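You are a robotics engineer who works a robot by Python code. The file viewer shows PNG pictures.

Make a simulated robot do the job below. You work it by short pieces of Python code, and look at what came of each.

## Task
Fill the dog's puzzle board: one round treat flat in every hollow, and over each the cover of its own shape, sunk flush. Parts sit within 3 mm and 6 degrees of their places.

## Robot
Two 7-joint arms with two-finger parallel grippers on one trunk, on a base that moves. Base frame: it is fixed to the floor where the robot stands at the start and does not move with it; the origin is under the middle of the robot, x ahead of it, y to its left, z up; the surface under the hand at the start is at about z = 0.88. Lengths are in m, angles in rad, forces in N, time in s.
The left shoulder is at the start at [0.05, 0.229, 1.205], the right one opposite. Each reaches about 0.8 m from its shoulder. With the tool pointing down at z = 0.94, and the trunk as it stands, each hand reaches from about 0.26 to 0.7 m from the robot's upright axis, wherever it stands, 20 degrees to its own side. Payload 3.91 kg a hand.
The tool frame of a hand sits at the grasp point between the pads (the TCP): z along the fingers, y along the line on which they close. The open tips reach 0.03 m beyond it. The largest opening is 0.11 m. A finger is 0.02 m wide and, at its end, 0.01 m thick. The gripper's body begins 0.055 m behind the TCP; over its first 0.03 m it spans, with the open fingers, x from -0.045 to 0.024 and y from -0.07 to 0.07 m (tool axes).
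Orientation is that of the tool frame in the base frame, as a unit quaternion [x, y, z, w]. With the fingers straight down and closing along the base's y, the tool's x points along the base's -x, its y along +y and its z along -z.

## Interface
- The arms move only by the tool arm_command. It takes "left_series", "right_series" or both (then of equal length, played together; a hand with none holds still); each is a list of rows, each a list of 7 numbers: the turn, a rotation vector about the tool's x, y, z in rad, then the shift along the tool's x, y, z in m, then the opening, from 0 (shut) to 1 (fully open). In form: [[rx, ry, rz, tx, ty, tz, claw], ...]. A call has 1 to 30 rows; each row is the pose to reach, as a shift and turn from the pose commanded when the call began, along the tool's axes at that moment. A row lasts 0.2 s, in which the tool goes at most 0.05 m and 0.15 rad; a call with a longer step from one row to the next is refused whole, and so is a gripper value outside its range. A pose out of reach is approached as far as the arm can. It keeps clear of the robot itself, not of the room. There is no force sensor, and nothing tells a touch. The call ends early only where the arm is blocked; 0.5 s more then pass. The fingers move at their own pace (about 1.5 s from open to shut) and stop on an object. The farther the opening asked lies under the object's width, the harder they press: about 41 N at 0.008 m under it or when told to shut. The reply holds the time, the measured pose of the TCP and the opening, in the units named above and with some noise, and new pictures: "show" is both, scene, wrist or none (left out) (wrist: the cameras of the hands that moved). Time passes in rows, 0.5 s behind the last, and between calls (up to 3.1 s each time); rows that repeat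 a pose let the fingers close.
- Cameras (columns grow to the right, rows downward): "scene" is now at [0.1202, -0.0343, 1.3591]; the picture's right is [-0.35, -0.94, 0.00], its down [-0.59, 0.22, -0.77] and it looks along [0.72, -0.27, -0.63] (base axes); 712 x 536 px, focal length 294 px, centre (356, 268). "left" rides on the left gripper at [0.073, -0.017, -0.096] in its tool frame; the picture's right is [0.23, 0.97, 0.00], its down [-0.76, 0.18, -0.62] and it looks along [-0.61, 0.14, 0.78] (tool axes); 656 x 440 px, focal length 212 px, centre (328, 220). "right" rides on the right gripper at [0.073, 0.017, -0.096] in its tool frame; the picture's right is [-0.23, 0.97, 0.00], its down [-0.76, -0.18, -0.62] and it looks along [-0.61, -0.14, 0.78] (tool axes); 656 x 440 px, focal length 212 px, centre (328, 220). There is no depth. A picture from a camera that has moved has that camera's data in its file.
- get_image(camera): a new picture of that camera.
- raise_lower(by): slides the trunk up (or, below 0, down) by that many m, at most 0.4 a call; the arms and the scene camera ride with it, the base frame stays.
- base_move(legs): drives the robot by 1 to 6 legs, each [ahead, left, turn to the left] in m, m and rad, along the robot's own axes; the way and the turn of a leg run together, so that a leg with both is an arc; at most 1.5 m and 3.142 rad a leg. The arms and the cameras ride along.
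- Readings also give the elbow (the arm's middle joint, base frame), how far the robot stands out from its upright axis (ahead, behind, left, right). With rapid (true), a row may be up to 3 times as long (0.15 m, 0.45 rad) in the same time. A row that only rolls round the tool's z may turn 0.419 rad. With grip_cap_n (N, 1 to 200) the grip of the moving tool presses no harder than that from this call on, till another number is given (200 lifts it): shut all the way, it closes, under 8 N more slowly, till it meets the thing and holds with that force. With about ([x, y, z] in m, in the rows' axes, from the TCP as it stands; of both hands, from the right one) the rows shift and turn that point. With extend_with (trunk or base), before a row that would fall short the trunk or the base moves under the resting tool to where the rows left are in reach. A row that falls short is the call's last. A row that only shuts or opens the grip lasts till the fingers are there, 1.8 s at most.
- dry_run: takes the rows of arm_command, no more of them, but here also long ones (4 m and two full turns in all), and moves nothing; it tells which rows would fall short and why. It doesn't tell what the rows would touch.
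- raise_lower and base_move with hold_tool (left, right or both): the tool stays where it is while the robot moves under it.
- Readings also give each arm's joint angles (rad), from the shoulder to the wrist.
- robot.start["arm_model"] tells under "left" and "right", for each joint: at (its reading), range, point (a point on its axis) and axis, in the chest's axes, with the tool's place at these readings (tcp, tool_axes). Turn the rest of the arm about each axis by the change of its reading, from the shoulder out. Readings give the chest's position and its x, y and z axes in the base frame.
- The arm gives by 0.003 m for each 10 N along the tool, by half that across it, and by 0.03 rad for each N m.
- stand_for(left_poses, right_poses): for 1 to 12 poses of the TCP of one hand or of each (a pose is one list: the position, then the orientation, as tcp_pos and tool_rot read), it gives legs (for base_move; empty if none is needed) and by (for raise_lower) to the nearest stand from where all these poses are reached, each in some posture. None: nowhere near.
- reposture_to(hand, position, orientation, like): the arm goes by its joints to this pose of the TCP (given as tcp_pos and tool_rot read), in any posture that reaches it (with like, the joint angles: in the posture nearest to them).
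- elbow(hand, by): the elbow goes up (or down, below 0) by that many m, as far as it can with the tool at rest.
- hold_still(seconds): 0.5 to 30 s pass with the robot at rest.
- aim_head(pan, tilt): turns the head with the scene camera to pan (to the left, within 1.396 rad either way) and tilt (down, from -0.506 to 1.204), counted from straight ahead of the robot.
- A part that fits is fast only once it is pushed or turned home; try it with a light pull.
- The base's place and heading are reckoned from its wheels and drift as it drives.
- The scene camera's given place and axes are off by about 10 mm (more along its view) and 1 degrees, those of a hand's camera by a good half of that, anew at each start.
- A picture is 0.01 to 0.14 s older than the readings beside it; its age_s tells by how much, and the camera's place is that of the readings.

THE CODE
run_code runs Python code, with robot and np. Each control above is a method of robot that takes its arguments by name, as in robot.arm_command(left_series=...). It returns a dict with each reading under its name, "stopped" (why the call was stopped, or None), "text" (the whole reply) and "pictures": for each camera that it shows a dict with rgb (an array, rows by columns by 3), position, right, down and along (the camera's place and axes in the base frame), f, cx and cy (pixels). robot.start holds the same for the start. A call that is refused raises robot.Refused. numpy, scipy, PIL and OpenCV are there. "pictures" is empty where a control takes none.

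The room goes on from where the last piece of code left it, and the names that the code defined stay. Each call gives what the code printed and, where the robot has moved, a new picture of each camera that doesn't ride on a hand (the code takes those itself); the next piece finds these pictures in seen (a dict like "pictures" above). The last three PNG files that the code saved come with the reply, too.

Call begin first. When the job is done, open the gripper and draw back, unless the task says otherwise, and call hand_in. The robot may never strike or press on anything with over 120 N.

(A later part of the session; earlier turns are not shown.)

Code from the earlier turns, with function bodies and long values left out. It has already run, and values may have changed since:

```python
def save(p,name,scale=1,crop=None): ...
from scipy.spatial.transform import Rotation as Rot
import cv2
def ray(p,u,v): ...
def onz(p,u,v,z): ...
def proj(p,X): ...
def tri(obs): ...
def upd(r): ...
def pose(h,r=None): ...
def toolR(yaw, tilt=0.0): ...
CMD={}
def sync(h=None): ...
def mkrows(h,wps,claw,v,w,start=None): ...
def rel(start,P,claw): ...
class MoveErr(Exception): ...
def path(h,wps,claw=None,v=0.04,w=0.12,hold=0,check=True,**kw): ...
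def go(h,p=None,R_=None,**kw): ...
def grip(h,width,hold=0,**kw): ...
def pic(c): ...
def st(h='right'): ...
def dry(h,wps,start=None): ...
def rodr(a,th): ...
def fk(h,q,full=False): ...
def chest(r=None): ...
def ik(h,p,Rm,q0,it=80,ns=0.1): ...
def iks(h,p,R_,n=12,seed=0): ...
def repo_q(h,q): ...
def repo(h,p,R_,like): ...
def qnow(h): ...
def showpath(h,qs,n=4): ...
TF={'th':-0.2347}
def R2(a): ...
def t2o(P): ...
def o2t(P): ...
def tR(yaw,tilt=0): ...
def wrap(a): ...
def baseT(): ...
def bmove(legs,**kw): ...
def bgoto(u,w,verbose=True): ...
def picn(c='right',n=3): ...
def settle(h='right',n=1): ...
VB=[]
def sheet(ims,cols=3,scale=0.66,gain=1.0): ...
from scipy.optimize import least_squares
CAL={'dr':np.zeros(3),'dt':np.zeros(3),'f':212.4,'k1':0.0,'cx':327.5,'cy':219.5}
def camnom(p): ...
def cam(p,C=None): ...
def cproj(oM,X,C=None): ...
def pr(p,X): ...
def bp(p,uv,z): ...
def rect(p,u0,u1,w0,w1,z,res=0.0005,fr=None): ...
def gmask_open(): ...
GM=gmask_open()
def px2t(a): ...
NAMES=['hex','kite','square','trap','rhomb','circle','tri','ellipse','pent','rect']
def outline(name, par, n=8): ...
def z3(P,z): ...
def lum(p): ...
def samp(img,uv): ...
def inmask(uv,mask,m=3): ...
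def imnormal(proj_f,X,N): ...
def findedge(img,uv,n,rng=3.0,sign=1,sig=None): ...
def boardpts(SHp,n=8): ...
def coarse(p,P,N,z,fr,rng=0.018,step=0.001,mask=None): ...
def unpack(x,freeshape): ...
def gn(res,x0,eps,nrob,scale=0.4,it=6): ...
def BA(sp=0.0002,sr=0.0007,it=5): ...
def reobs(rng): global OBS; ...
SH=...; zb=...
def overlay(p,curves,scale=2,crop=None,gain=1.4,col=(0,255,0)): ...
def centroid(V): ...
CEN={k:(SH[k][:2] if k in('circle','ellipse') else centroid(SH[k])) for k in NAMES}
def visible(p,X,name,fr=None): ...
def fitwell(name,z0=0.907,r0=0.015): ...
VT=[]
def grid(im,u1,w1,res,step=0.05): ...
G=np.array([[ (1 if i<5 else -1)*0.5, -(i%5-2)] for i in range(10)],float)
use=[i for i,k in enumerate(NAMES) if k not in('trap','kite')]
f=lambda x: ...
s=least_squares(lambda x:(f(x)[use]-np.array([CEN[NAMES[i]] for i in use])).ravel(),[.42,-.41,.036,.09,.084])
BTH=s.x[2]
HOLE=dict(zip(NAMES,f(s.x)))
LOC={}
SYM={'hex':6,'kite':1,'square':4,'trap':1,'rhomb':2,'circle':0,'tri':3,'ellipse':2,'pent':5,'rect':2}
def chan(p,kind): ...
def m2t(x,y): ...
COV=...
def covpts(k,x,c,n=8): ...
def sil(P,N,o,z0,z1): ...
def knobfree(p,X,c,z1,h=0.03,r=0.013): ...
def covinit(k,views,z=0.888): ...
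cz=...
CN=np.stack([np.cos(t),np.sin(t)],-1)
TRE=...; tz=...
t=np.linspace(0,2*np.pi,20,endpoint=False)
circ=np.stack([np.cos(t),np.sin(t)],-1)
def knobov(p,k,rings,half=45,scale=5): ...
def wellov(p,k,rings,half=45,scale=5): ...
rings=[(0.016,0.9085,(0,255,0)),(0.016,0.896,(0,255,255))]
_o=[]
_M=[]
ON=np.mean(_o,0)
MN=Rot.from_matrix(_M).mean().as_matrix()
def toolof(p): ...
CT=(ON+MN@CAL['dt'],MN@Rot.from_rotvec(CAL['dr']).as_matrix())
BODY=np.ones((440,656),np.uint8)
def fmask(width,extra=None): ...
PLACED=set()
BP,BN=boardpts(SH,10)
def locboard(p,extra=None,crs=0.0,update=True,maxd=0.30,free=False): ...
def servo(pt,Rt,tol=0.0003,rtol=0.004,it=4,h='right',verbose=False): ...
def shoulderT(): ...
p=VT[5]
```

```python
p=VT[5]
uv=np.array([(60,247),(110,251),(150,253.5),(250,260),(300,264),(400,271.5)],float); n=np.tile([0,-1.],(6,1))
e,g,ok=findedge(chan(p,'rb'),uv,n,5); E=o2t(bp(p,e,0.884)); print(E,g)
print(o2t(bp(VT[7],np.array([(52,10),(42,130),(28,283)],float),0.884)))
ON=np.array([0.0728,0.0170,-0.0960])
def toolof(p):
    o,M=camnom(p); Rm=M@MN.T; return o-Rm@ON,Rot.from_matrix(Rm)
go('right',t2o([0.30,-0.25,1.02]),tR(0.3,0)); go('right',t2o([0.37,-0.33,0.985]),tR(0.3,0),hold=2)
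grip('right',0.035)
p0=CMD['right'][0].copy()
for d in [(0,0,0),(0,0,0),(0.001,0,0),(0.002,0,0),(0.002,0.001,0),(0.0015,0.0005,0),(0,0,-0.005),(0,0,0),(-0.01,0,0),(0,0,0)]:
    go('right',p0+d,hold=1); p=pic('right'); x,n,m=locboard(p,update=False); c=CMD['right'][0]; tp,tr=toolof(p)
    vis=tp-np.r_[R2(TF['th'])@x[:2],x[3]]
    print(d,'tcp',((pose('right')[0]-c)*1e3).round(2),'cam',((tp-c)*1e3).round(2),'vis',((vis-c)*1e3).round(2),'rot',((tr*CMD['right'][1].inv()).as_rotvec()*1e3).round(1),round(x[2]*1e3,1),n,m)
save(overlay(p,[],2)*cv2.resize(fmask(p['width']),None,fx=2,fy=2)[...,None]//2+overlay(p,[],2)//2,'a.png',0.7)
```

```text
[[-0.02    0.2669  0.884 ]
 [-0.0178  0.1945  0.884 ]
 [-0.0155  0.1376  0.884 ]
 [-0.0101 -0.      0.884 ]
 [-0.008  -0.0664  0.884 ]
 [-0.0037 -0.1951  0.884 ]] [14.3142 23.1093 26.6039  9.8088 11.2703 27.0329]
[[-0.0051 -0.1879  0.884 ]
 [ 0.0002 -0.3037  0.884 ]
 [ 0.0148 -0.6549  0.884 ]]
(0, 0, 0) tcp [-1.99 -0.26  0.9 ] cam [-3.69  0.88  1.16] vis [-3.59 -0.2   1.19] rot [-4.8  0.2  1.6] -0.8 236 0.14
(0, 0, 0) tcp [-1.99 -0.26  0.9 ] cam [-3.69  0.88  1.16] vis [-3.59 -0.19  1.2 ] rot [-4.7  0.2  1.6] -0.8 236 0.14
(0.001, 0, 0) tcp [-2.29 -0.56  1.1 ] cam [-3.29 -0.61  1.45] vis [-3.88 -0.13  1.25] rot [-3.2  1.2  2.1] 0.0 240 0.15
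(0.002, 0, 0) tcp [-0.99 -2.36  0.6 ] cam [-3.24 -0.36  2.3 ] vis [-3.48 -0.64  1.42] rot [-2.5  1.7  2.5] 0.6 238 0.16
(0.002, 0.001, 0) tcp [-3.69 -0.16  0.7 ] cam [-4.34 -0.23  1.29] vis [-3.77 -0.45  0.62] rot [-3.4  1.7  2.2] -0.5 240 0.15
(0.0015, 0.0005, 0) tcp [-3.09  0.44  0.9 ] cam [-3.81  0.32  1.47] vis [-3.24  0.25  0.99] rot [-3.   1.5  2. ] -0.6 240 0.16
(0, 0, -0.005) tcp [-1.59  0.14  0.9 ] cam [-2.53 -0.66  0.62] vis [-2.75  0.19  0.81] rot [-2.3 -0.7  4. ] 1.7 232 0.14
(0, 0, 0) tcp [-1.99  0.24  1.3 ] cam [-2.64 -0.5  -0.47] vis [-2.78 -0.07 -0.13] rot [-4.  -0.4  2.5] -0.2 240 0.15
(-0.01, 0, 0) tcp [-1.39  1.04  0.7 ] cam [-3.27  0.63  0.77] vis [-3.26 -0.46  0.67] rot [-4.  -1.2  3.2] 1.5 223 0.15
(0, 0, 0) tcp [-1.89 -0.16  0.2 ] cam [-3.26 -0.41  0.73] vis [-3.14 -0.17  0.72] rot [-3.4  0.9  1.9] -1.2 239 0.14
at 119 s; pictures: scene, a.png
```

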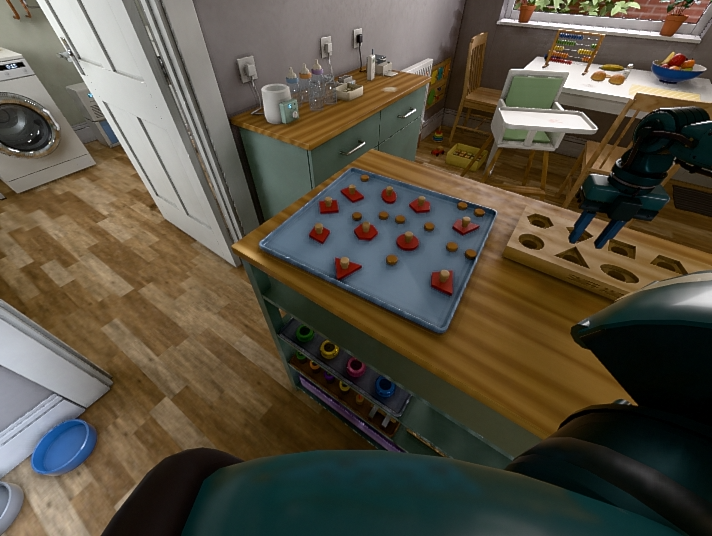

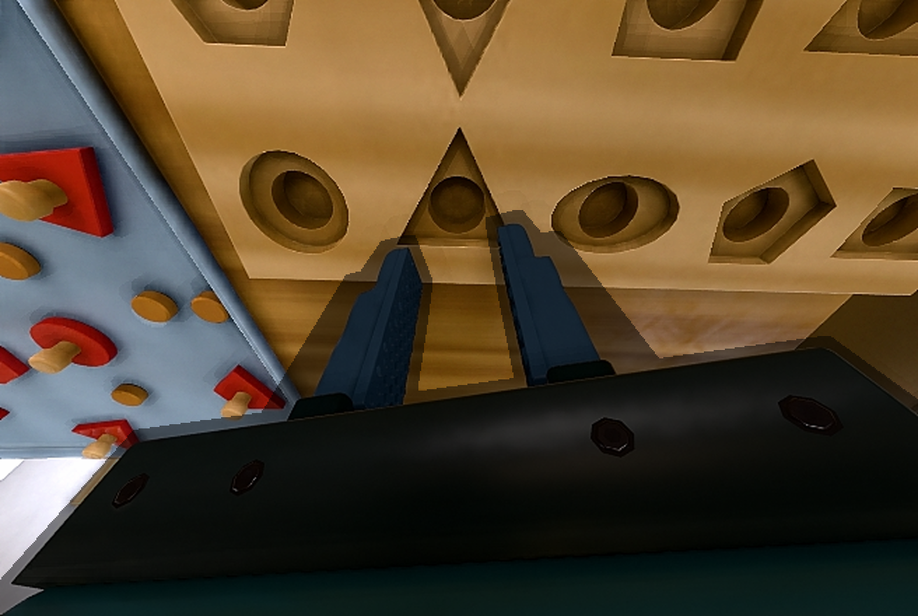

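```python
def anchor(p=None):
    p=p or pic('right'); CMD['right']=toolof(p); return p
def uedge(w): return -0.0105-0.037*w
def stand(ws,gap=0.32):
    # lateral place of the shoulder = ws
    assert CMD['right'][0][2]>0.99
    b=baseT()
    if abs(b[2]-1.08)>0.08: bmove([[0,0,1.08-b[2]]]); b=baseT()
    wb=ws-(shoulderT()[1]-b[1]); bgoto(uedge(wb)-gap,wb); anchor()
tips=lambda w:np.array([[x,sy*(w/2+y),0.03] for x in np.linspace(-0.01,0.01,5) for sy in(-1,1) for y in(0,0.01)]+[[x,sy*w/2,z] for x in(-.01,.01) for sy in(-1,1) for z in(0.02,0.01,0)])
a=overlay(p,[cproj(CT,tips(p['width']))],7,(255,135,415,235),2.5); print(p['width'])
go('right',t2o([0.30,-0.25,1.02]),tR(0.3,0))
stand(-0.30); print(shoulderT())
go('right',t2o([0.36,-0.30,1.0]),tR(0.3,0),hold=1); p=anchor(); print(locboard(p,crs=0.012),TF,baseT())
go('right',t2o(np.r_[TRE[3],0.96]),tR(0.3,0),hold=1); p=anchor()
save(a,'a.png'); save(overlay(p,[pr(p,t2o(z3(TRE[3]+circ*0.0122,0.8954)))],3,(150,20,500,260)),'b.png')
```

```text
0.0354
base [-0.3194 -0.2406  1.0927] dt 1.2
[-0.0958 -0.301   1.2037]
(array([ 0.0009, -0.001 ,  0.0006, -0.0006, -0.0002,  0.0003]), 215, 0.15) {'th': np.float64(-0.2341139342019065), 'o': array([ 0.441 , -0.1067])} [-0.3201 -0.2388  1.0921]
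at 125 s; pictures: scene, a.png, b.png
```

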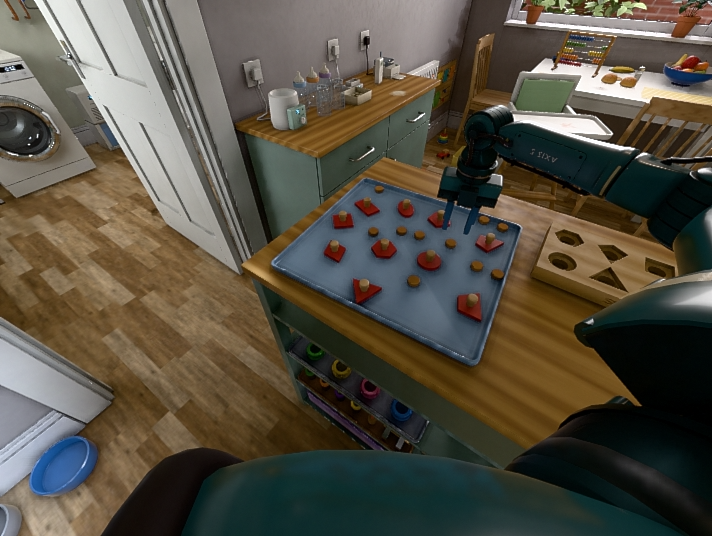

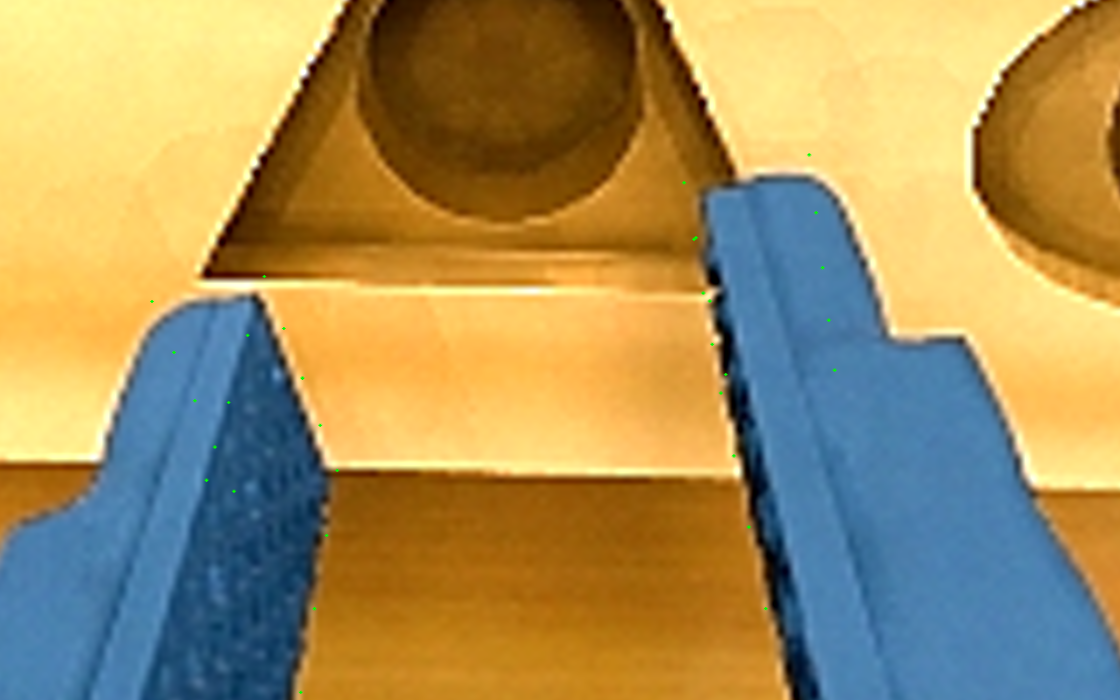

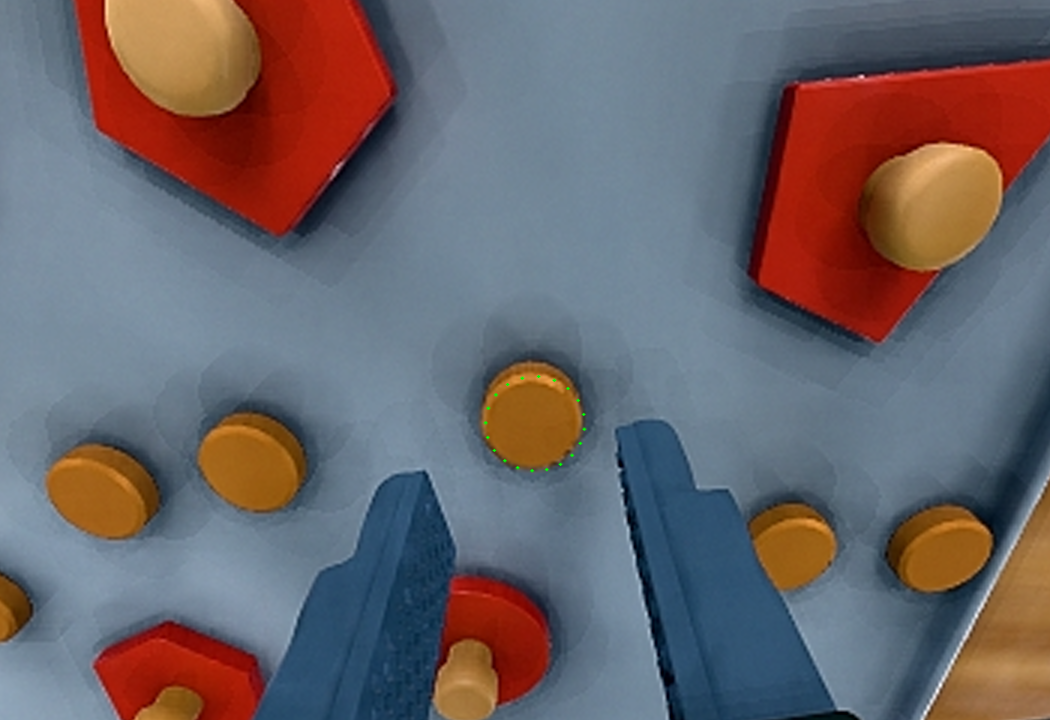

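```python
def setpose(p,tp,tr):
    M=tr.as_matrix()@MN; p['position']=tp+tr.apply(ON); p['right'],p['down'],p['along']=M.T; p['tcp']=(tp,tr)
def look(gain=0.5,n=2):
    p=picn('right',n); mp,mr=toolof(p); cp,cr=CMD['right']; p['raw']=(mp,mr); p['dev']=mp-cp
    if np.linalg.norm(mp-cp)>0.002 or (mr*cr.inv()).magnitude()>0.012: g=max(gain,0.85) if gain>0 else 0
    else: g=gain
    tp=cp+g*(mp-cp); tr=Rot.from_rotvec(g*(mr*cr.inv()).as_rotvec())*cr; CMD['right']=(tp,tr); setpose(p,tp,tr); return p
TZ0,TZ1,TR=0.8875,0.8954,0.0122
def loctreat(p,c0,crs=0.008,z0=TZ0,z1=TZ1,mask=None):
    mask=fmask(p['width']) if mask is None else mask; oM=cam(p); o=o2t(oM[0]); im=chan(p,'rb'); c=np.array(c0,float)
    if crs:
        D=np.array([(a,b) for a in np.arange(-crs,crs+1e-6,0.001) for b in np.arange(-crs,crs+1e-6,0.001)])
        X,fr=sil(c+CN*TR,CN,o,z0,z1); A=cproj(oM,t2o(X[None]+z3(D,0)[:,None]+z3(CN,0)*0.002)); B=cproj(oM,t2o(X[None]+z3(D,0)[:,None]-z3(CN,0)*0.002))
        c=c+D[((samp(im,B)-samp(im,A))*inmask(A,mask)).sum(1).argmax()]
    for rng in(3,2):
        X,fr=sil(c+CN*TR,CN,o,z0,z1); uv,n=imnormal(lambda X:cproj(oM,t2o(X)),X,CN); e,g,ok=findedge(im,uv,n,rng,-1); ok&=inmask(uv,mask)&(g>6)
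        if ok.sum()<8: raise MoveErr('treat not seen')
        x,r,J=gn(lambda x:((cproj(oM,t2o(X[ok]+np.r_[x,0]))-e[ok])*n[ok]).sum(1),[0,0],1e-6,None,it=3); c=c+x
    return c,int(ok.sum()),round(float(np.median(np.abs(r))),2)
def tcpT(): return o2t(CMD['right'][0])
def yawT(): m=CMD['right'][1].as_matrix(); return wrap(np.arctan2(m[1,0],m[0,0])-TF['th'])
def zoomtip(p,cv=[],scale=4,gain=1.5): return overlay(p,cv,scale,(270,95,410,225),gain)
p=look(0.5); c,n,m=loctreat(p,TRE[3]); print(c,TRE[3],n,m,p['dev'])
go('right',t2o(np.r_[c,0.935]),tR(0.3),hold=1); p=look(0.4); c,n,m=loctreat(p,c,0); print(c,n,m,p['dev']); ims=[zoomtip(p)]
go('right',t2o(np.r_[c,0.919]),tR(0.3),v=0.008,hold=1); p=look(0.0); print(p['dev']); ims.append(zoomtip(p))
w=grip('right',0.0,hold=2,grip_cap_n=12); print('w',w); p=look(0.0); print(p['dev']); ims.append(zoomtip(p))
go('right',t2o(np.r_[c,0.96]),v=0.015,hold=1); p=look(0.3); print(p['dev'],p['width']); ims.append(zoomtip(p))
save(sheet(ims,2,1.0),'a.png')
```

```text
[ 0.3073 -0.0299] [ 0.3067 -0.0308] 24 0.09 [0. 0. 0.]
[ 0.3067 -0.0293] 24 0.09 [-0.0007  0.0008 -0.0009]
[ 0.0005  0.0002 -0.0008]
w 0.0238
[ 0.0006  0.0002 -0.0008]
[-0.001  -0.0006 -0.0011] 0.0238
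at 129 s; pictures: scene, a.png
```

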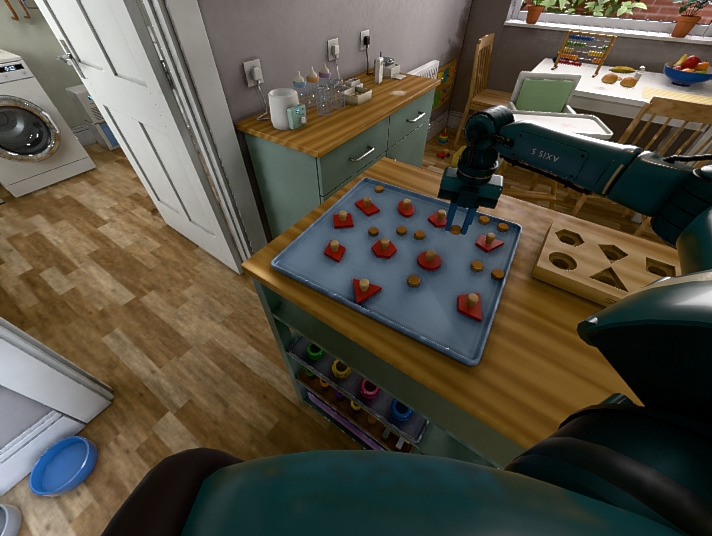

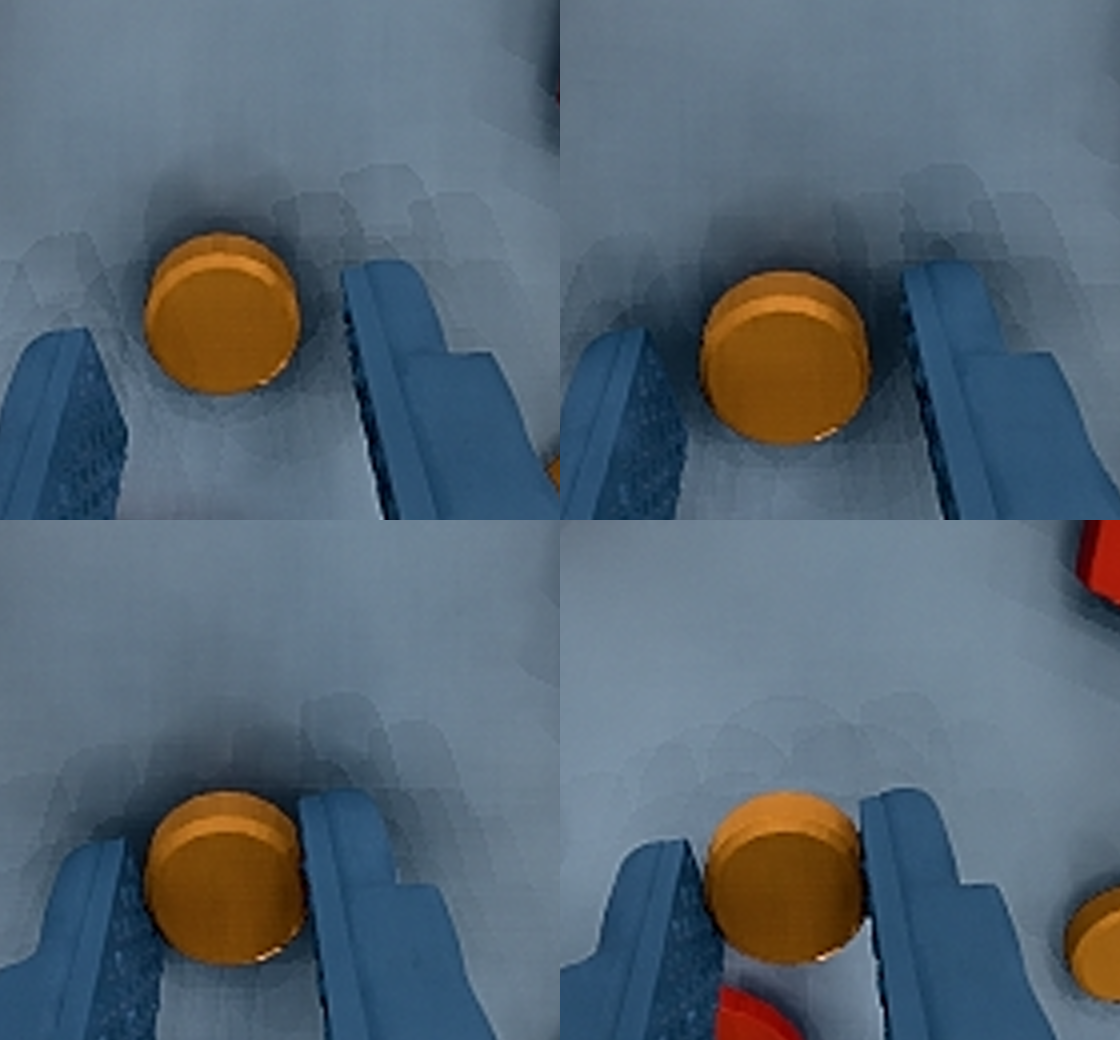

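```python
def held_treat(p,dz):
    c,n,m=loctreat(p,o2t(p['tcp'][0])[:2],0.003,TZ0+dz,TZ1+dz,mask=BODY)
    tp,tr=p['tcp']; return tr.inv().apply(t2o(np.r_[c,TZ0+dz])-tp),n,m
HELD,n,m=held_treat(p,0.96-0.919); print(HELD,n,m)
def heldhull(r=0.0135,c=None):
    c=HELD if c is None else c
    return np.array([[c[0]+r*a,c[1]+r*b,c[2]-dz] for a,b in circ for dz in(0,0.008)])
def vlook(extra=None,crs=0.0,gain=0.5):
    # look at the board, then move the table frame (x,y,yaw) and the height so that the picture fits
    p=look(gain); x,n,m=locboard(p,extra,crs); 
    tp,tr=CMD['right']; CMD['right']=(tp-[0,0,x[3]],tr); setpose(p,*CMD['right'])
    return p,x,n,m
def aim(Pt,Rt,off):  # TCP place so that the tool point off sits at table point Pt
    return t2o(Pt)-Rt.apply(off)
k='circle'; yaw=0.3
path('right',[(t2o(np.r_[c,0.99]),tR(yaw)),(t2o(np.r_[HOLE[k],0.99]),tR(yaw)),(t2o(np.r_[HOLE[k],0.975]),tR(yaw))],hold=1)
p,x,n,m=vlook(heldhull(),0.005,0.8); print(x,n,m)
for z in (0.925,0.9165):
    go('right',aim(np.r_[HOLE[k],z],tR(yaw),HELD),tR(yaw),v=0.012,hold=1)
    p,x,n,m=vlook(heldhull(),0,0.3); tp,tr=CMD['right']; print(z,x,n,m,'treat err',(o2t(tp+tr.apply(HELD))-np.r_[HOLE[k],z])*1e3,'tcp z',tp[2])
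save(zoomtip(p,[pr(p,t2o(z3(HOLE[k]+circ*0.0157,0.9085))),(cproj(CT,heldhull(TR)),(255,0,0))],6),'a.png')
```

```text
[0.0003 0.0006 0.0312] 24 0.24
[-0.0002  0.0008 -0.0007  0.     -0.0002  0.0001] 165 0.13
0.925 [-0.001   0.0008 -0.0009 -0.0003 -0.      0.0006] 136 0.13 treat err [-0.7795  0.1321  0.1028] tcp z 0.9562711446759387
0.9165 [ 0.0001 -0.     -0.0016  0.0004 -0.0001 -0.0017] 126 0.16 treat err [ 0.0764 -0.2411 -0.4573] tcp z 0.9472138952913343
at 133 s; pictures: scene, a.png
```

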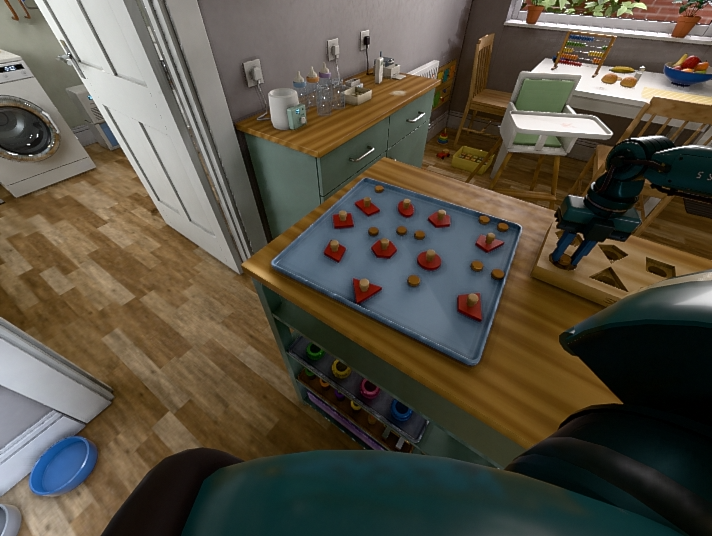

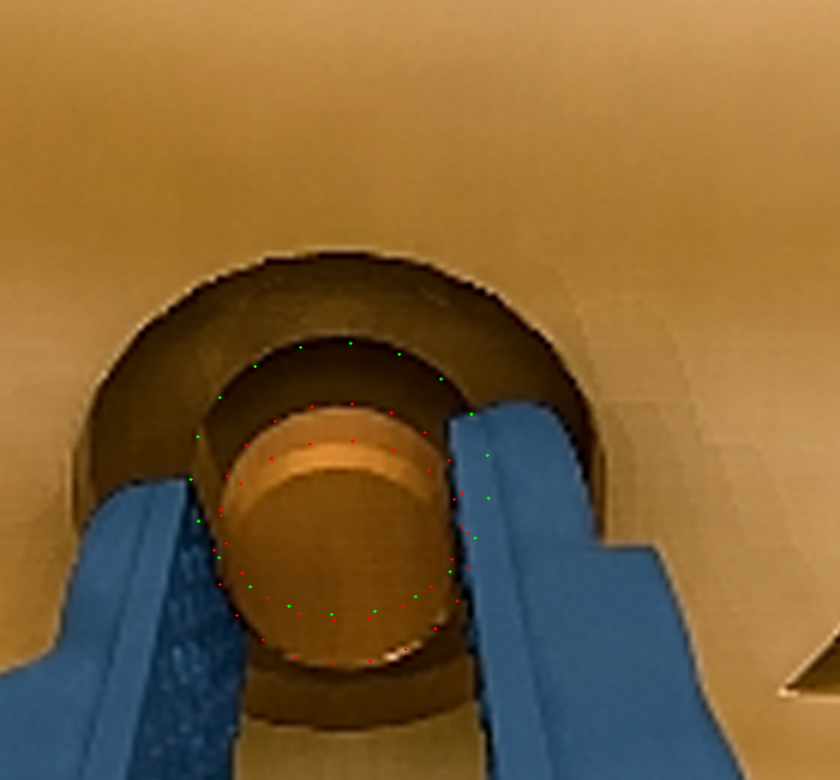

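```python
w=grip('right',0.031,hold=2); print(w)
p1=look(0.0)
go('right',CMD['right'][0]+[0,0,0.03],v=0.015); 
go('right',t2o(np.r_[HOLE[k]-0.055*np.array([np.cos(yaw),np.sin(yaw)]),0.98]),hold=1)
p,x,n,m=vlook(None,0,0.5); print(x,n,m)
def ringov(p,k,cvs,half=40,scale=5,gain=2,z=0.905):
    c=pr(p,t2o(z3(HOLE[k][:2],z))); x0=int(np.clip(c[0]-half,0,656-2*half)); y0=int(np.clip(c[1]-half,0,440-2*half))
    return overlay(p,cvs,scale,(x0,y0,x0+2*half,y0+2*half),gain)
def treatov(p,k,**kw): return ringov(p,k,[pr(p,t2o(z3(HOLE[k]+circ*TR,0.903)))],**kw)
save(sheet([treatov(p1,k),treatov(p,k)],2,1.3),'a.png')
```

```text
0.0308
[ 0.0006 -0.0006  0.0033  0.0003  0.0003 -0.0007] 122 0.15
at 136 s; pictures: scene, a.png
```

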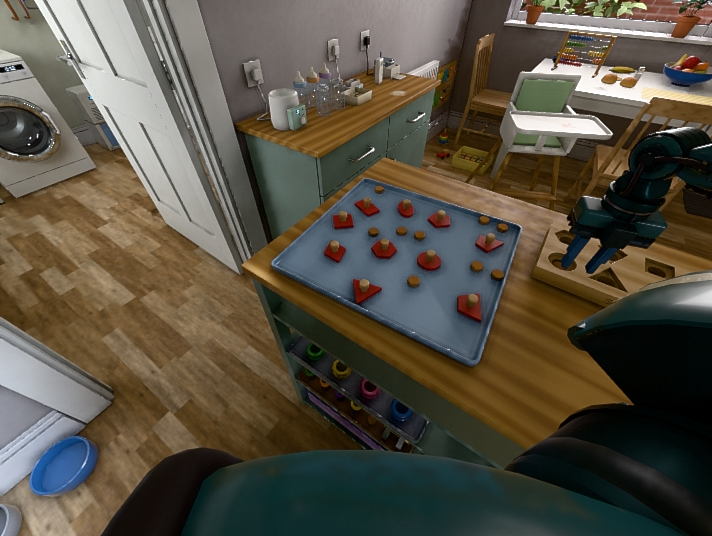

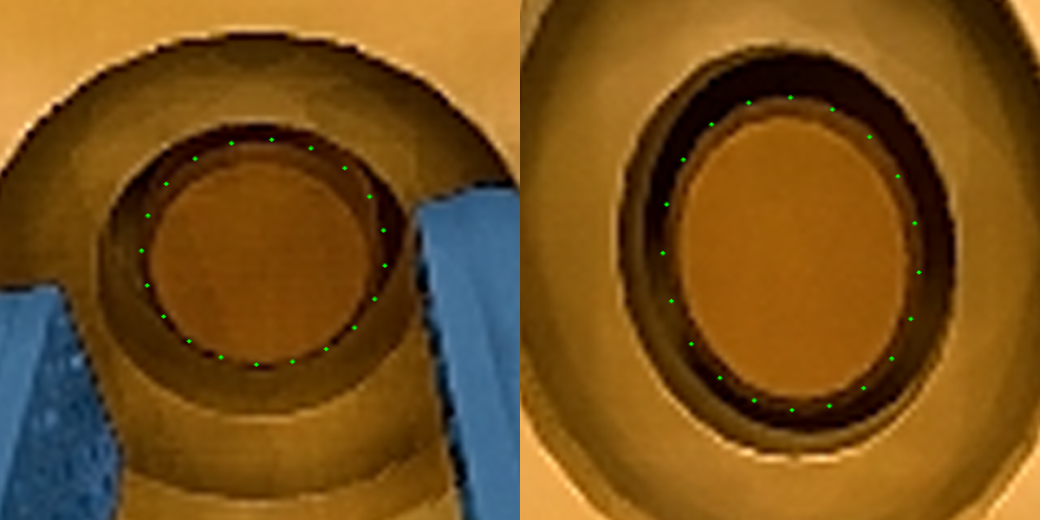

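```python
ZT=0.995
def safe_path(wps,extra=(),**kw):
    t=dry('right',list(wps)+list(extra))
    if 'every row' not in t: raise MoveErr(t)
    return path('right',wps,**kw)
def travel(Pxy,yaw,z,low=None,claw=None):
    cur=tcpT(); y0=yawT(); wps=[]
    if cur[2]<ZT-0.003: wps.append((t2o(np.r_[cur[:2],ZT]),tR(y0)))
    dy=wrap(yaw-0.5)-wrap(y0-0.5)   # never turn through the side that faces the robot
    n=max(1,int(np.ceil(abs(dy)/1.2)))
    for i in range(1,n+1): wps.append((t2o(np.r_[cur[:2]+(np.array(Pxy)-cur[:2])*i/n,max(ZT,z)]),tR(y0+dy*i/n)))
    if z<ZT: wps.append((t2o(np.r_[Pxy,z]),tR(yaw)))
    safe_path(wps,[(t2o(np.r_[Pxy,low]),tR(yaw))] if low else [],hold=1,claw=claw)
LOG={}
def pick_treat(i,yaw,op=0.034):
    global HELD
    travel(TRE[i],yaw,0.96,0.919,claw=op/0.11)
    p=look(0.8); c,n,m=loctreat(p,TRE[i],0.012); print('treat',i,'seen off',((c-TRE[i])*1e3).round(1),n,m,'w',p['width'])
    if m>0.4 or n<14: raise MoveErr('treat fit')
    go('right',t2o(np.r_[c,0.937]),tR(yaw),hold=1); p=look(0.4); c,n,m=loctreat(p,c,0); LOG['pre']=p
    if m>0.4 or n<14: raise MoveErr('treat fit')
    go('right',t2o(np.r_[c,0.928]),tR(yaw),v=0.01); go('right',t2o(np.r_[c,0.919]),tR(yaw),v=0.006,hold=1); p=look(0.0); LOG['low']=p
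    if p['dev'][2]>0.0025: raise MoveErr('blocked?')
    w=grip('right',0.0,hold=1,grip_cap_n=12)
    if not 0.022<w<0.026: raise MoveErr(f'grip width {w}')
    go('right',t2o(np.r_[c,0.96]),v=0.015,hold=1); p=look(0.0); LOG['held']=p
    HELD,n,m=held_treat(p,0.96-0.919); print('  held',(HELD*1e3).round(1),n,m,p['width'])
    if not 0.022<p['width']<0.026 or np.abs(HELD[:2]).max()>0.003: raise MoveErr('held')
TIM={}
def place_treat(k,yaw=0.3,crs=0.006):
    travel(HOLE[k],yaw,0.975,0.947)
    p,x,n,m=vlook(heldhull(),crs,0.8); print(k,'board',(x[:4]*1e3).round(1),n,m)
    for z in (0.925,0.9165,0.9165,0.9165):
        go('right',aim(np.r_[HOLE[k],z],tR(yaw),HELD),tR(yaw),v=0.012,hold=1)
        p,x,n,m=vlook(heldhull(),0,0.3); tp,tr=CMD['right']; e=o2t(tp+tr.apply(HELD))-np.r_[HOLE[k],z]
        if z<0.92 and np.abs(e[:2]).max()<0.0006: break
    print('  err',(e*1e3).round(2),n,m,p['width']); LOG['rel']=p
    if np.abs(e[:2]).max()>0.0012 or not 0.022<p['width']<0.026: raise MoveErr('align')
    grip('right',0.031,hold=2)
    path('right',[(CMD['right'][0]+[0,0,0.03],CMD['right'][1]),(t2o(np.r_[HOLE[k]-0.05*np.array([np.cos(yaw),np.sin(yaw)]),0.98]),tR(yaw))],v=0.02,hold=1)
    p,x,n,m=vlook(None,0,0.5); TIM[k]=treatov(p,k,scale=4); return TIM[k]
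ims=[]
pick_treat(9,0.3); ims+=[zoomtip(LOG['held'],scale=3)[:320,50:370],place_treat('tri')]
pick_treat(6,1.67); ims+=[zoomtip(LOG['held'],scale=3)[:320,50:370],place_treat('rect')]
save(sheet(ims,4,1.0),'a.png')
```

```text
treat 9 seen off [0.1 0. ] 24 0.05 w 0.0339
  held [ 0.2  0.7 31.5] 23 0.16 0.0233
tri board [ 0.2 -0.4 -0.1  0.6] 230 0.13
  err [-0.1  -0.36 -0.05] 200 0.18 0.0233
treat 6 seen off [0.5 0.9] 23 0.15 w 0.0337
  held [-0.7  0.2 31.5] 17 0.29 0.0239
rect board [ 0.5 -0.4 -1.6 -0. ] 153 0.19
  err [-0.15  0.03  0.47] 127 0.22 0.0239
at 166 s; pictures: scene, a.png
```

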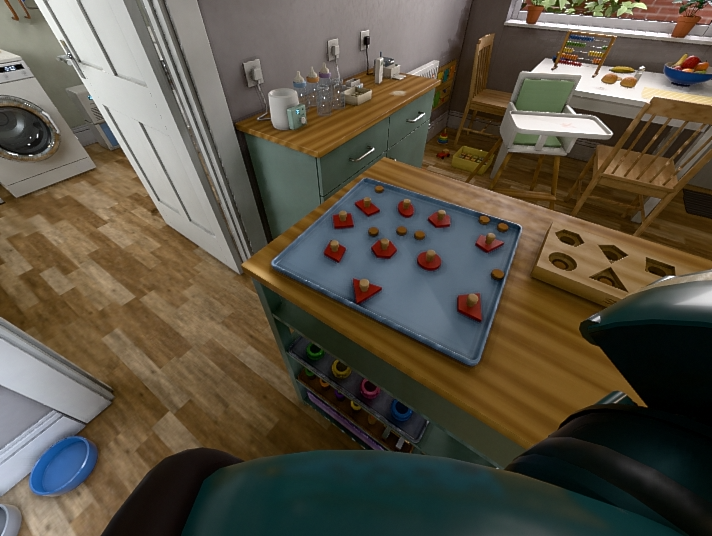

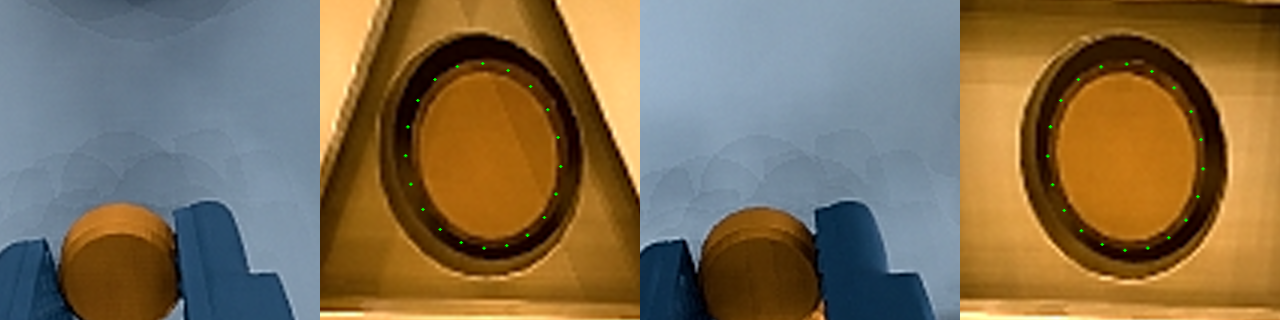

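```python
ims=[]
try:
    pick_treat(4,1.84); ims+=[place_treat('pent')]
    pick_treat(5,0.3); ims+=[place_treat('ellipse')]
    pick_treat(8,0.98); ims+=[place_treat('kite')]
    travel(TRE[7],1.67,0.96,0.919,claw=0.034/0.11); p=look(0.8); ims+=[cv2.resize(overlay(p,[],2,(255,50,415,210)),(320,320))]
finally:
    save(sheet(ims,4,1.0),'a.png')
```

```text
treat 4 seen off [ 0.9 -0.1] 22 0.06 w 0.0336
  held [-0.5  0.7 31.5] 23 0.26 0.0238
pent board [-0.3  0.   0.4 -0.5] 204 0.16
  err [0.4  0.57 1.02] 175 0.21 0.0238
treat 5 seen off [4.2 0.4] 24 0.06 w 0.0337
  held [ 0.6  0.4 31.5] 24 0.27 0.0232
ellipse board [ 1.1  0.2 -4.4 -0.3] 252 0.14
  err [-0.43  0.54  0.49] 211 0.16 0.0232
treat 8 seen off [2.  0.9] 24 0.1 w 0.0343
  held [-0.2  0.7 31.5] 17 0.31 0.0239
kite board [ 1.   0.4 -3.  -0.4] 242 0.1
  err [ 0.45  0.4  -0.21] 186 0.13 0.0239
at 218 s; pictures: scene, a.png
```

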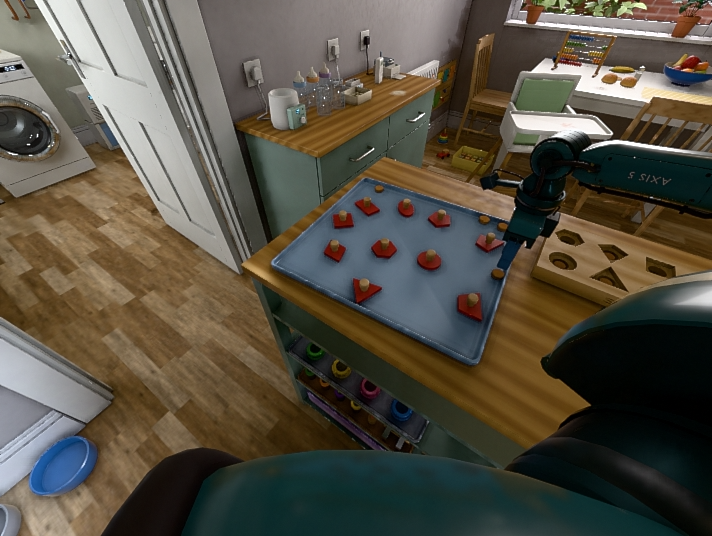

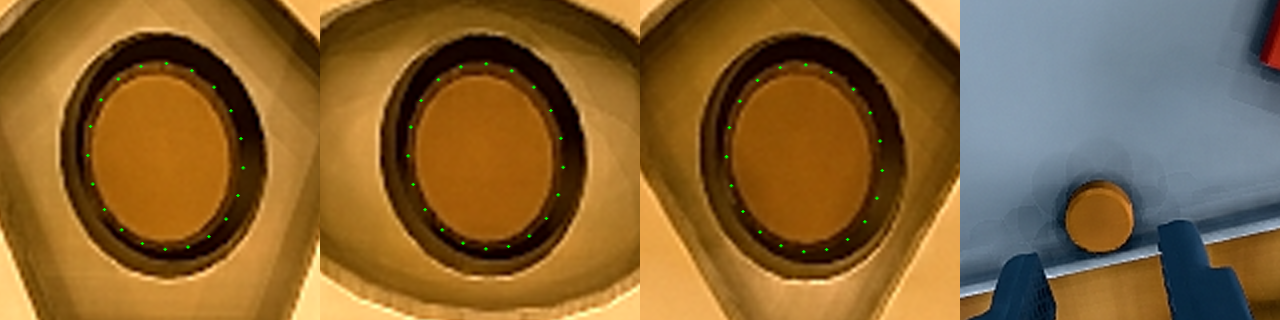

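```python
TF0={'th':-0.2347}; TF0['o']=0.453*np.array([np.cos(TF0['th']),np.sin(TF0['th'])])
def t2o0(P):
    P=np.array(P,float); Q=P.copy(); Q[...,:2]=P[...,:2]@R2(TF0['th']).T+TF0['o']; return Q
def foot(p,c,yaw,op,z=0.897,fr=t2o0,half=0.05,res=0.00025):
    im=np.clip(rect(p,c[0]-half,c[0]+half,c[1]-half,c[1]+half,z,res,fr)*1.4,0,255).astype(np.uint8).copy()
    for s in(-1,1):
        Q=np.array([[-.01,s*op/2],[.01,s*op/2],[.01,s*(op/2+.011)],[-.01,s*(op/2+.011)]])@R2(yaw).T
        cv2.polylines(im,[np.stack([(half-Q[:,1])/res,(half-Q[:,0])/res],-1).astype(np.int32)],True,(0,255,0),1)
    return im
print(o2t(cam(VT[0])[0]),o2t(cam(VT[1])[0]),o2t(cam(VT[9])[0]))
save(sheet([foot(VT[9],TRE[7],1.67,0.034),foot(VT[10],TRE[7],1.67,0.034),foot(VT[0],TRE[2],0.1,0.032),foot(VT[1],TRE[2],0.1,0.032),foot(VT[0],TRE[1],0.1,0.032),foot(VT[1],TRE[0],0.1,0.034)],3,1.0),'a.png')
```

```text
[ 0.3398 -0.1341  1.1625] [0.3364 0.0068 1.1834] [ 0.3425 -0.1384  1.091 ]
at 218 s; pictures: a.png
```

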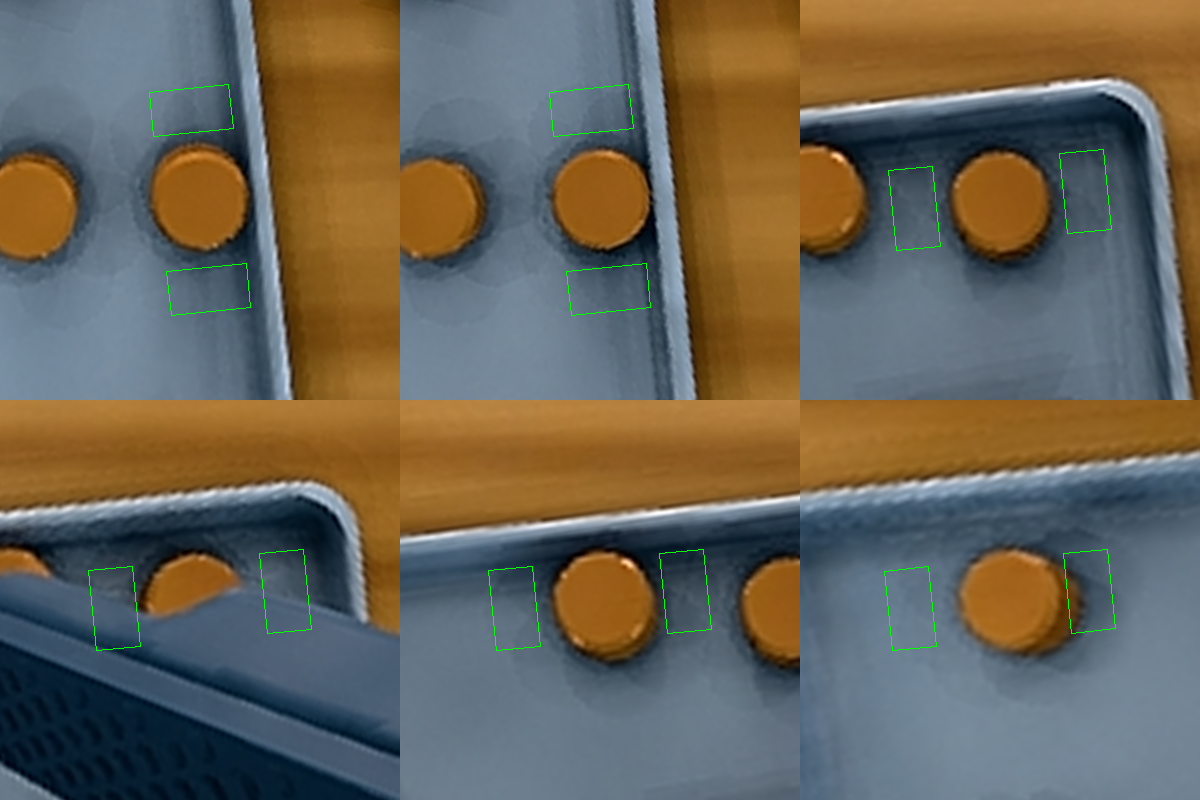

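```python
def pick_treat(i,yaw,op=0.034,off=0.0,crs=0.012):
    global HELD
    o=off*np.array([np.cos(yaw),np.sin(yaw)])
    travel(TRE[i]+o,yaw,0.96,0.919,claw=op/0.11)
    p=look(0.8); c,n,m=loctreat(p,TRE[i],crs); print('treat',i,'seen off',((c-TRE[i])*1e3).round(1),n,m,'w',p['width']); LOG['pre']=p
    if m>0.4 or n<14: raise MoveErr('treat fit')
    go('right',t2o(np.r_[c+o,0.937]),tR(yaw),hold=1); p=look(0.4); c,n,m=loctreat(p,c,0); LOG['pre']=p
    if m>0.4 or n<14: raise MoveErr('treat fit')
    go('right',t2o(np.r_[c+o,0.928]),tR(yaw),v=0.01); go('right',t2o(np.r_[c+o,0.919]),tR(yaw),v=0.006,hold=1); p=look(0.0); LOG['low']=p
    if p['dev'][2]>0.0025: raise MoveErr('blocked?')
    w=grip('right',0.0,hold=1,grip_cap_n=12); LOG['grip']=look(0.0)
    if not 0.022<w<0.026: raise MoveErr(f'grip width {w}')
    H0,n0,m0=held_treat(LOG['grip'],0)
    go('right',t2o(np.r_[c+o,0.96]),v=0.012,hold=1); p=look(0.0); LOG['held']=p
    HELD,n,m=held_treat(p,0.96-0.919); print('  held',(HELD*1e3).round(1),n,m,p['width'],'at grip',(H0*1e3).round(1),n0,m0)
    if m0<m: HELD=H0 if np.abs(H0-HELD).max()<0.0015 else HELD
    if not 0.022<p['width']<0.026 or np.abs(HELD[:2]+[off,0]).max()>0.002: raise MoveErr('held')
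ims=[]
zz=lambda p:zoomtip(p,scale=3)[70:390,50:370]
try:
    pick_treat(7,1.67,off=0.0025); ims+=[zz(LOG['grip']),zz(LOG['held']),place_treat('square')]
    pick_treat(2,0.1,op=0.033); ims+=[zz(LOG['grip']),zz(LOG['held']),place_treat('hex')]
finally:
    if ims: save(sheet(ims,3,1.0),'a.png')
```

```text
treat 7 seen off [ 0.5 -0.2] 24 0.07 w 0.0335
  held [-2.8  0.7 31.5] 15 0.15 0.0235 at grip [-2.7  0.7 31.5] 23 0.12
square board [ 1.4 -0.9  3.  -0.3] 308 0.11
  err [-0.29 -0.27  0.51] 251 0.12 0.0235
treat 2 seen off [0.7 1. ] 24 0.11 w 0.033
  held [ 0.2  0.4 31.5] 24 0.17 0.0235 at grip [ 0.2  0.4 31.5] 24 0.16
hex board [ 0.8  1.5 -0.8  0. ] 166 0.13
  err [-0.15 -0.03  0.02] 115 0.17 0.0235
at 245 s; pictures: scene, a.png
```

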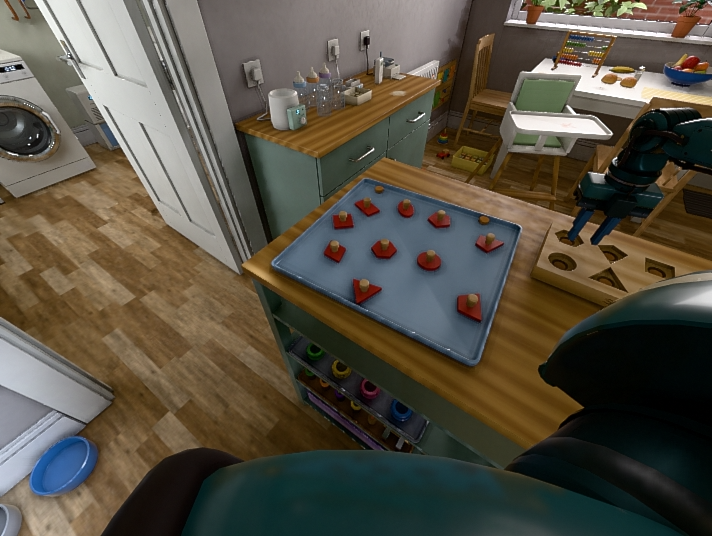

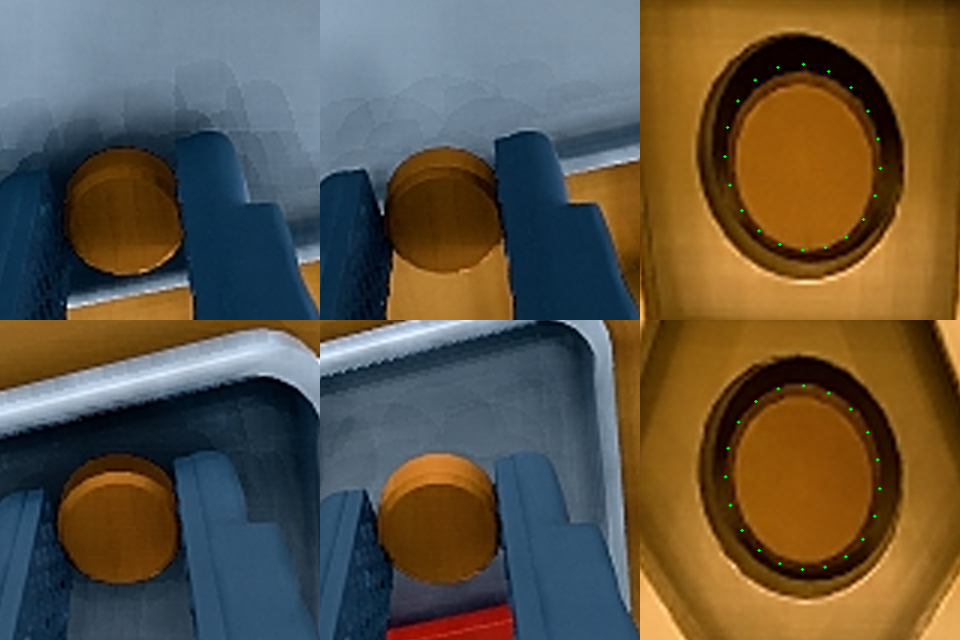

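```python
def boardfix(extra=None,w=None,crs=0.025):
    w=np.clip(shoulderT()[1],-0.5,-0.33) if w is None else w
    travel([0.37,w],0.3,1.0)
    p,x,n,m=vlook(extra,crs,1.0); p,x2,n,m=vlook(extra,0,0.0); print('boardfix',(x[:3]*1e3).round(1),(x2[:3]*1e3).round(1),n,m,'base',baseT(),'gap',uedge(baseT()[1])-baseT()[0])
def tuck(yaw=None):
    s=shoulderT(); travel([0.27,s[1]+0.08],yawT() if yaw is None else yaw,1.01)
ims=[]
try:
    pick_treat(1,0.1,off=-0.0025); ims+=[zz(LOG['grip']),zz(LOG['held'])]
    tuck(); stand(-0.46,0.325); boardfix(heldhull())
    ims+=[place_treat('rhomb')]
finally:
    if ims: save(sheet(ims,3,1.0),'a.png')
```

```text
treat 1 seen off [ 0.7 -0.2] 20 0.14 w 0.0343
  held [ 3.2  0.7 31.5] 22 0.14 0.0229 at grip [ 3.2  0.5 31.5] 22 0.16
base [-0.3246 -0.4004  1.0893] dt 1.7
boardfix [ 0.4  0.8 -3.1] [-0. -0.  0.] 251 0.13 base [-0.3238 -0.4033  1.0914] gap 0.32818457618703206
rhomb board [ 0.7 -1.2  1.6 -0.6] 189 0.1
  err [0.51 0.06 0.7 ] 172 0.14 0.0229
at 262 s; pictures: scene, a.png
```

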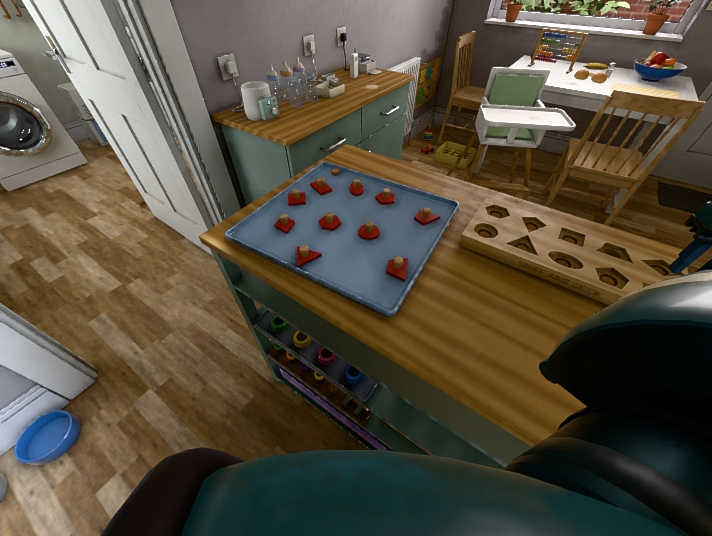

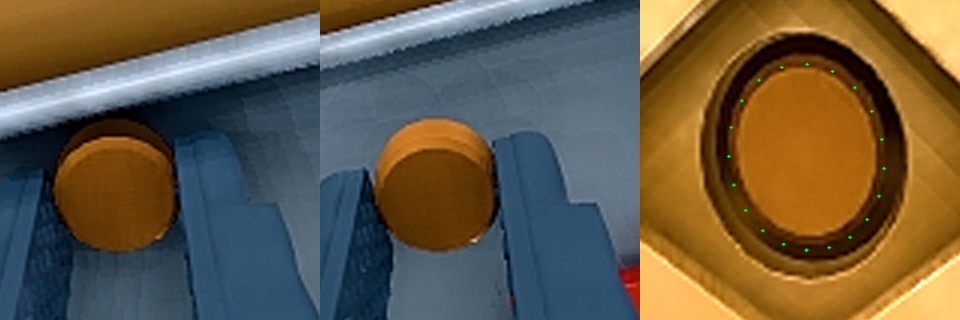

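```python
ims=[]
try:
    tuck(); stand(-0.44,0.35); stand(0.07,0.35)
    pick_treat(0,0.1,crs=0.022); ims+=[zz(LOG['grip']),zz(LOG['held'])]
    tuck(); stand(-0.43,0.35); boardfix(heldhull())
    tuck(); stand(-0.45,0.322); boardfix(heldhull(),crs=0.01)
    ims+=[place_treat('trap')]
finally:
    if ims: save(sheet(ims,3,1.0),'a.png')
```

```text
base [-0.3479 -0.3755  1.0928] dt 1.2
base [-0.3612  0.1287  1.0878] dt 3.1
treat 0 seen off [1.5 3.7] 24 0.08 w 0.0341
  held [ 0.   0.4 31.5] 24 0.2 0.0236 at grip [-0.   0.5 31.5] 24 0.17
base [-0.3511 -0.3666  1.0908] dt 3.0
boardfix [0.3 3.4 3.8] [ 0. -0.  0.] 264 0.15 base [-0.3511 -0.3678  1.087 ] gap 0.35425246317578957
base [-0.3144 -0.3883  1.09  ] dt 1.1
boardfix [ 1.  -0.5  0.5] [0. 0. 0.] 256 0.18 base [-0.3153 -0.3876  1.0896] gap 0.3190958106098171
trap board [ 0.4  0.7 -2.  -0.1] 224 0.11
  err [ 0.15  0.47 -0.35] 188 0.11 0.0236
at 292 s; pictures: scene, a.png
```

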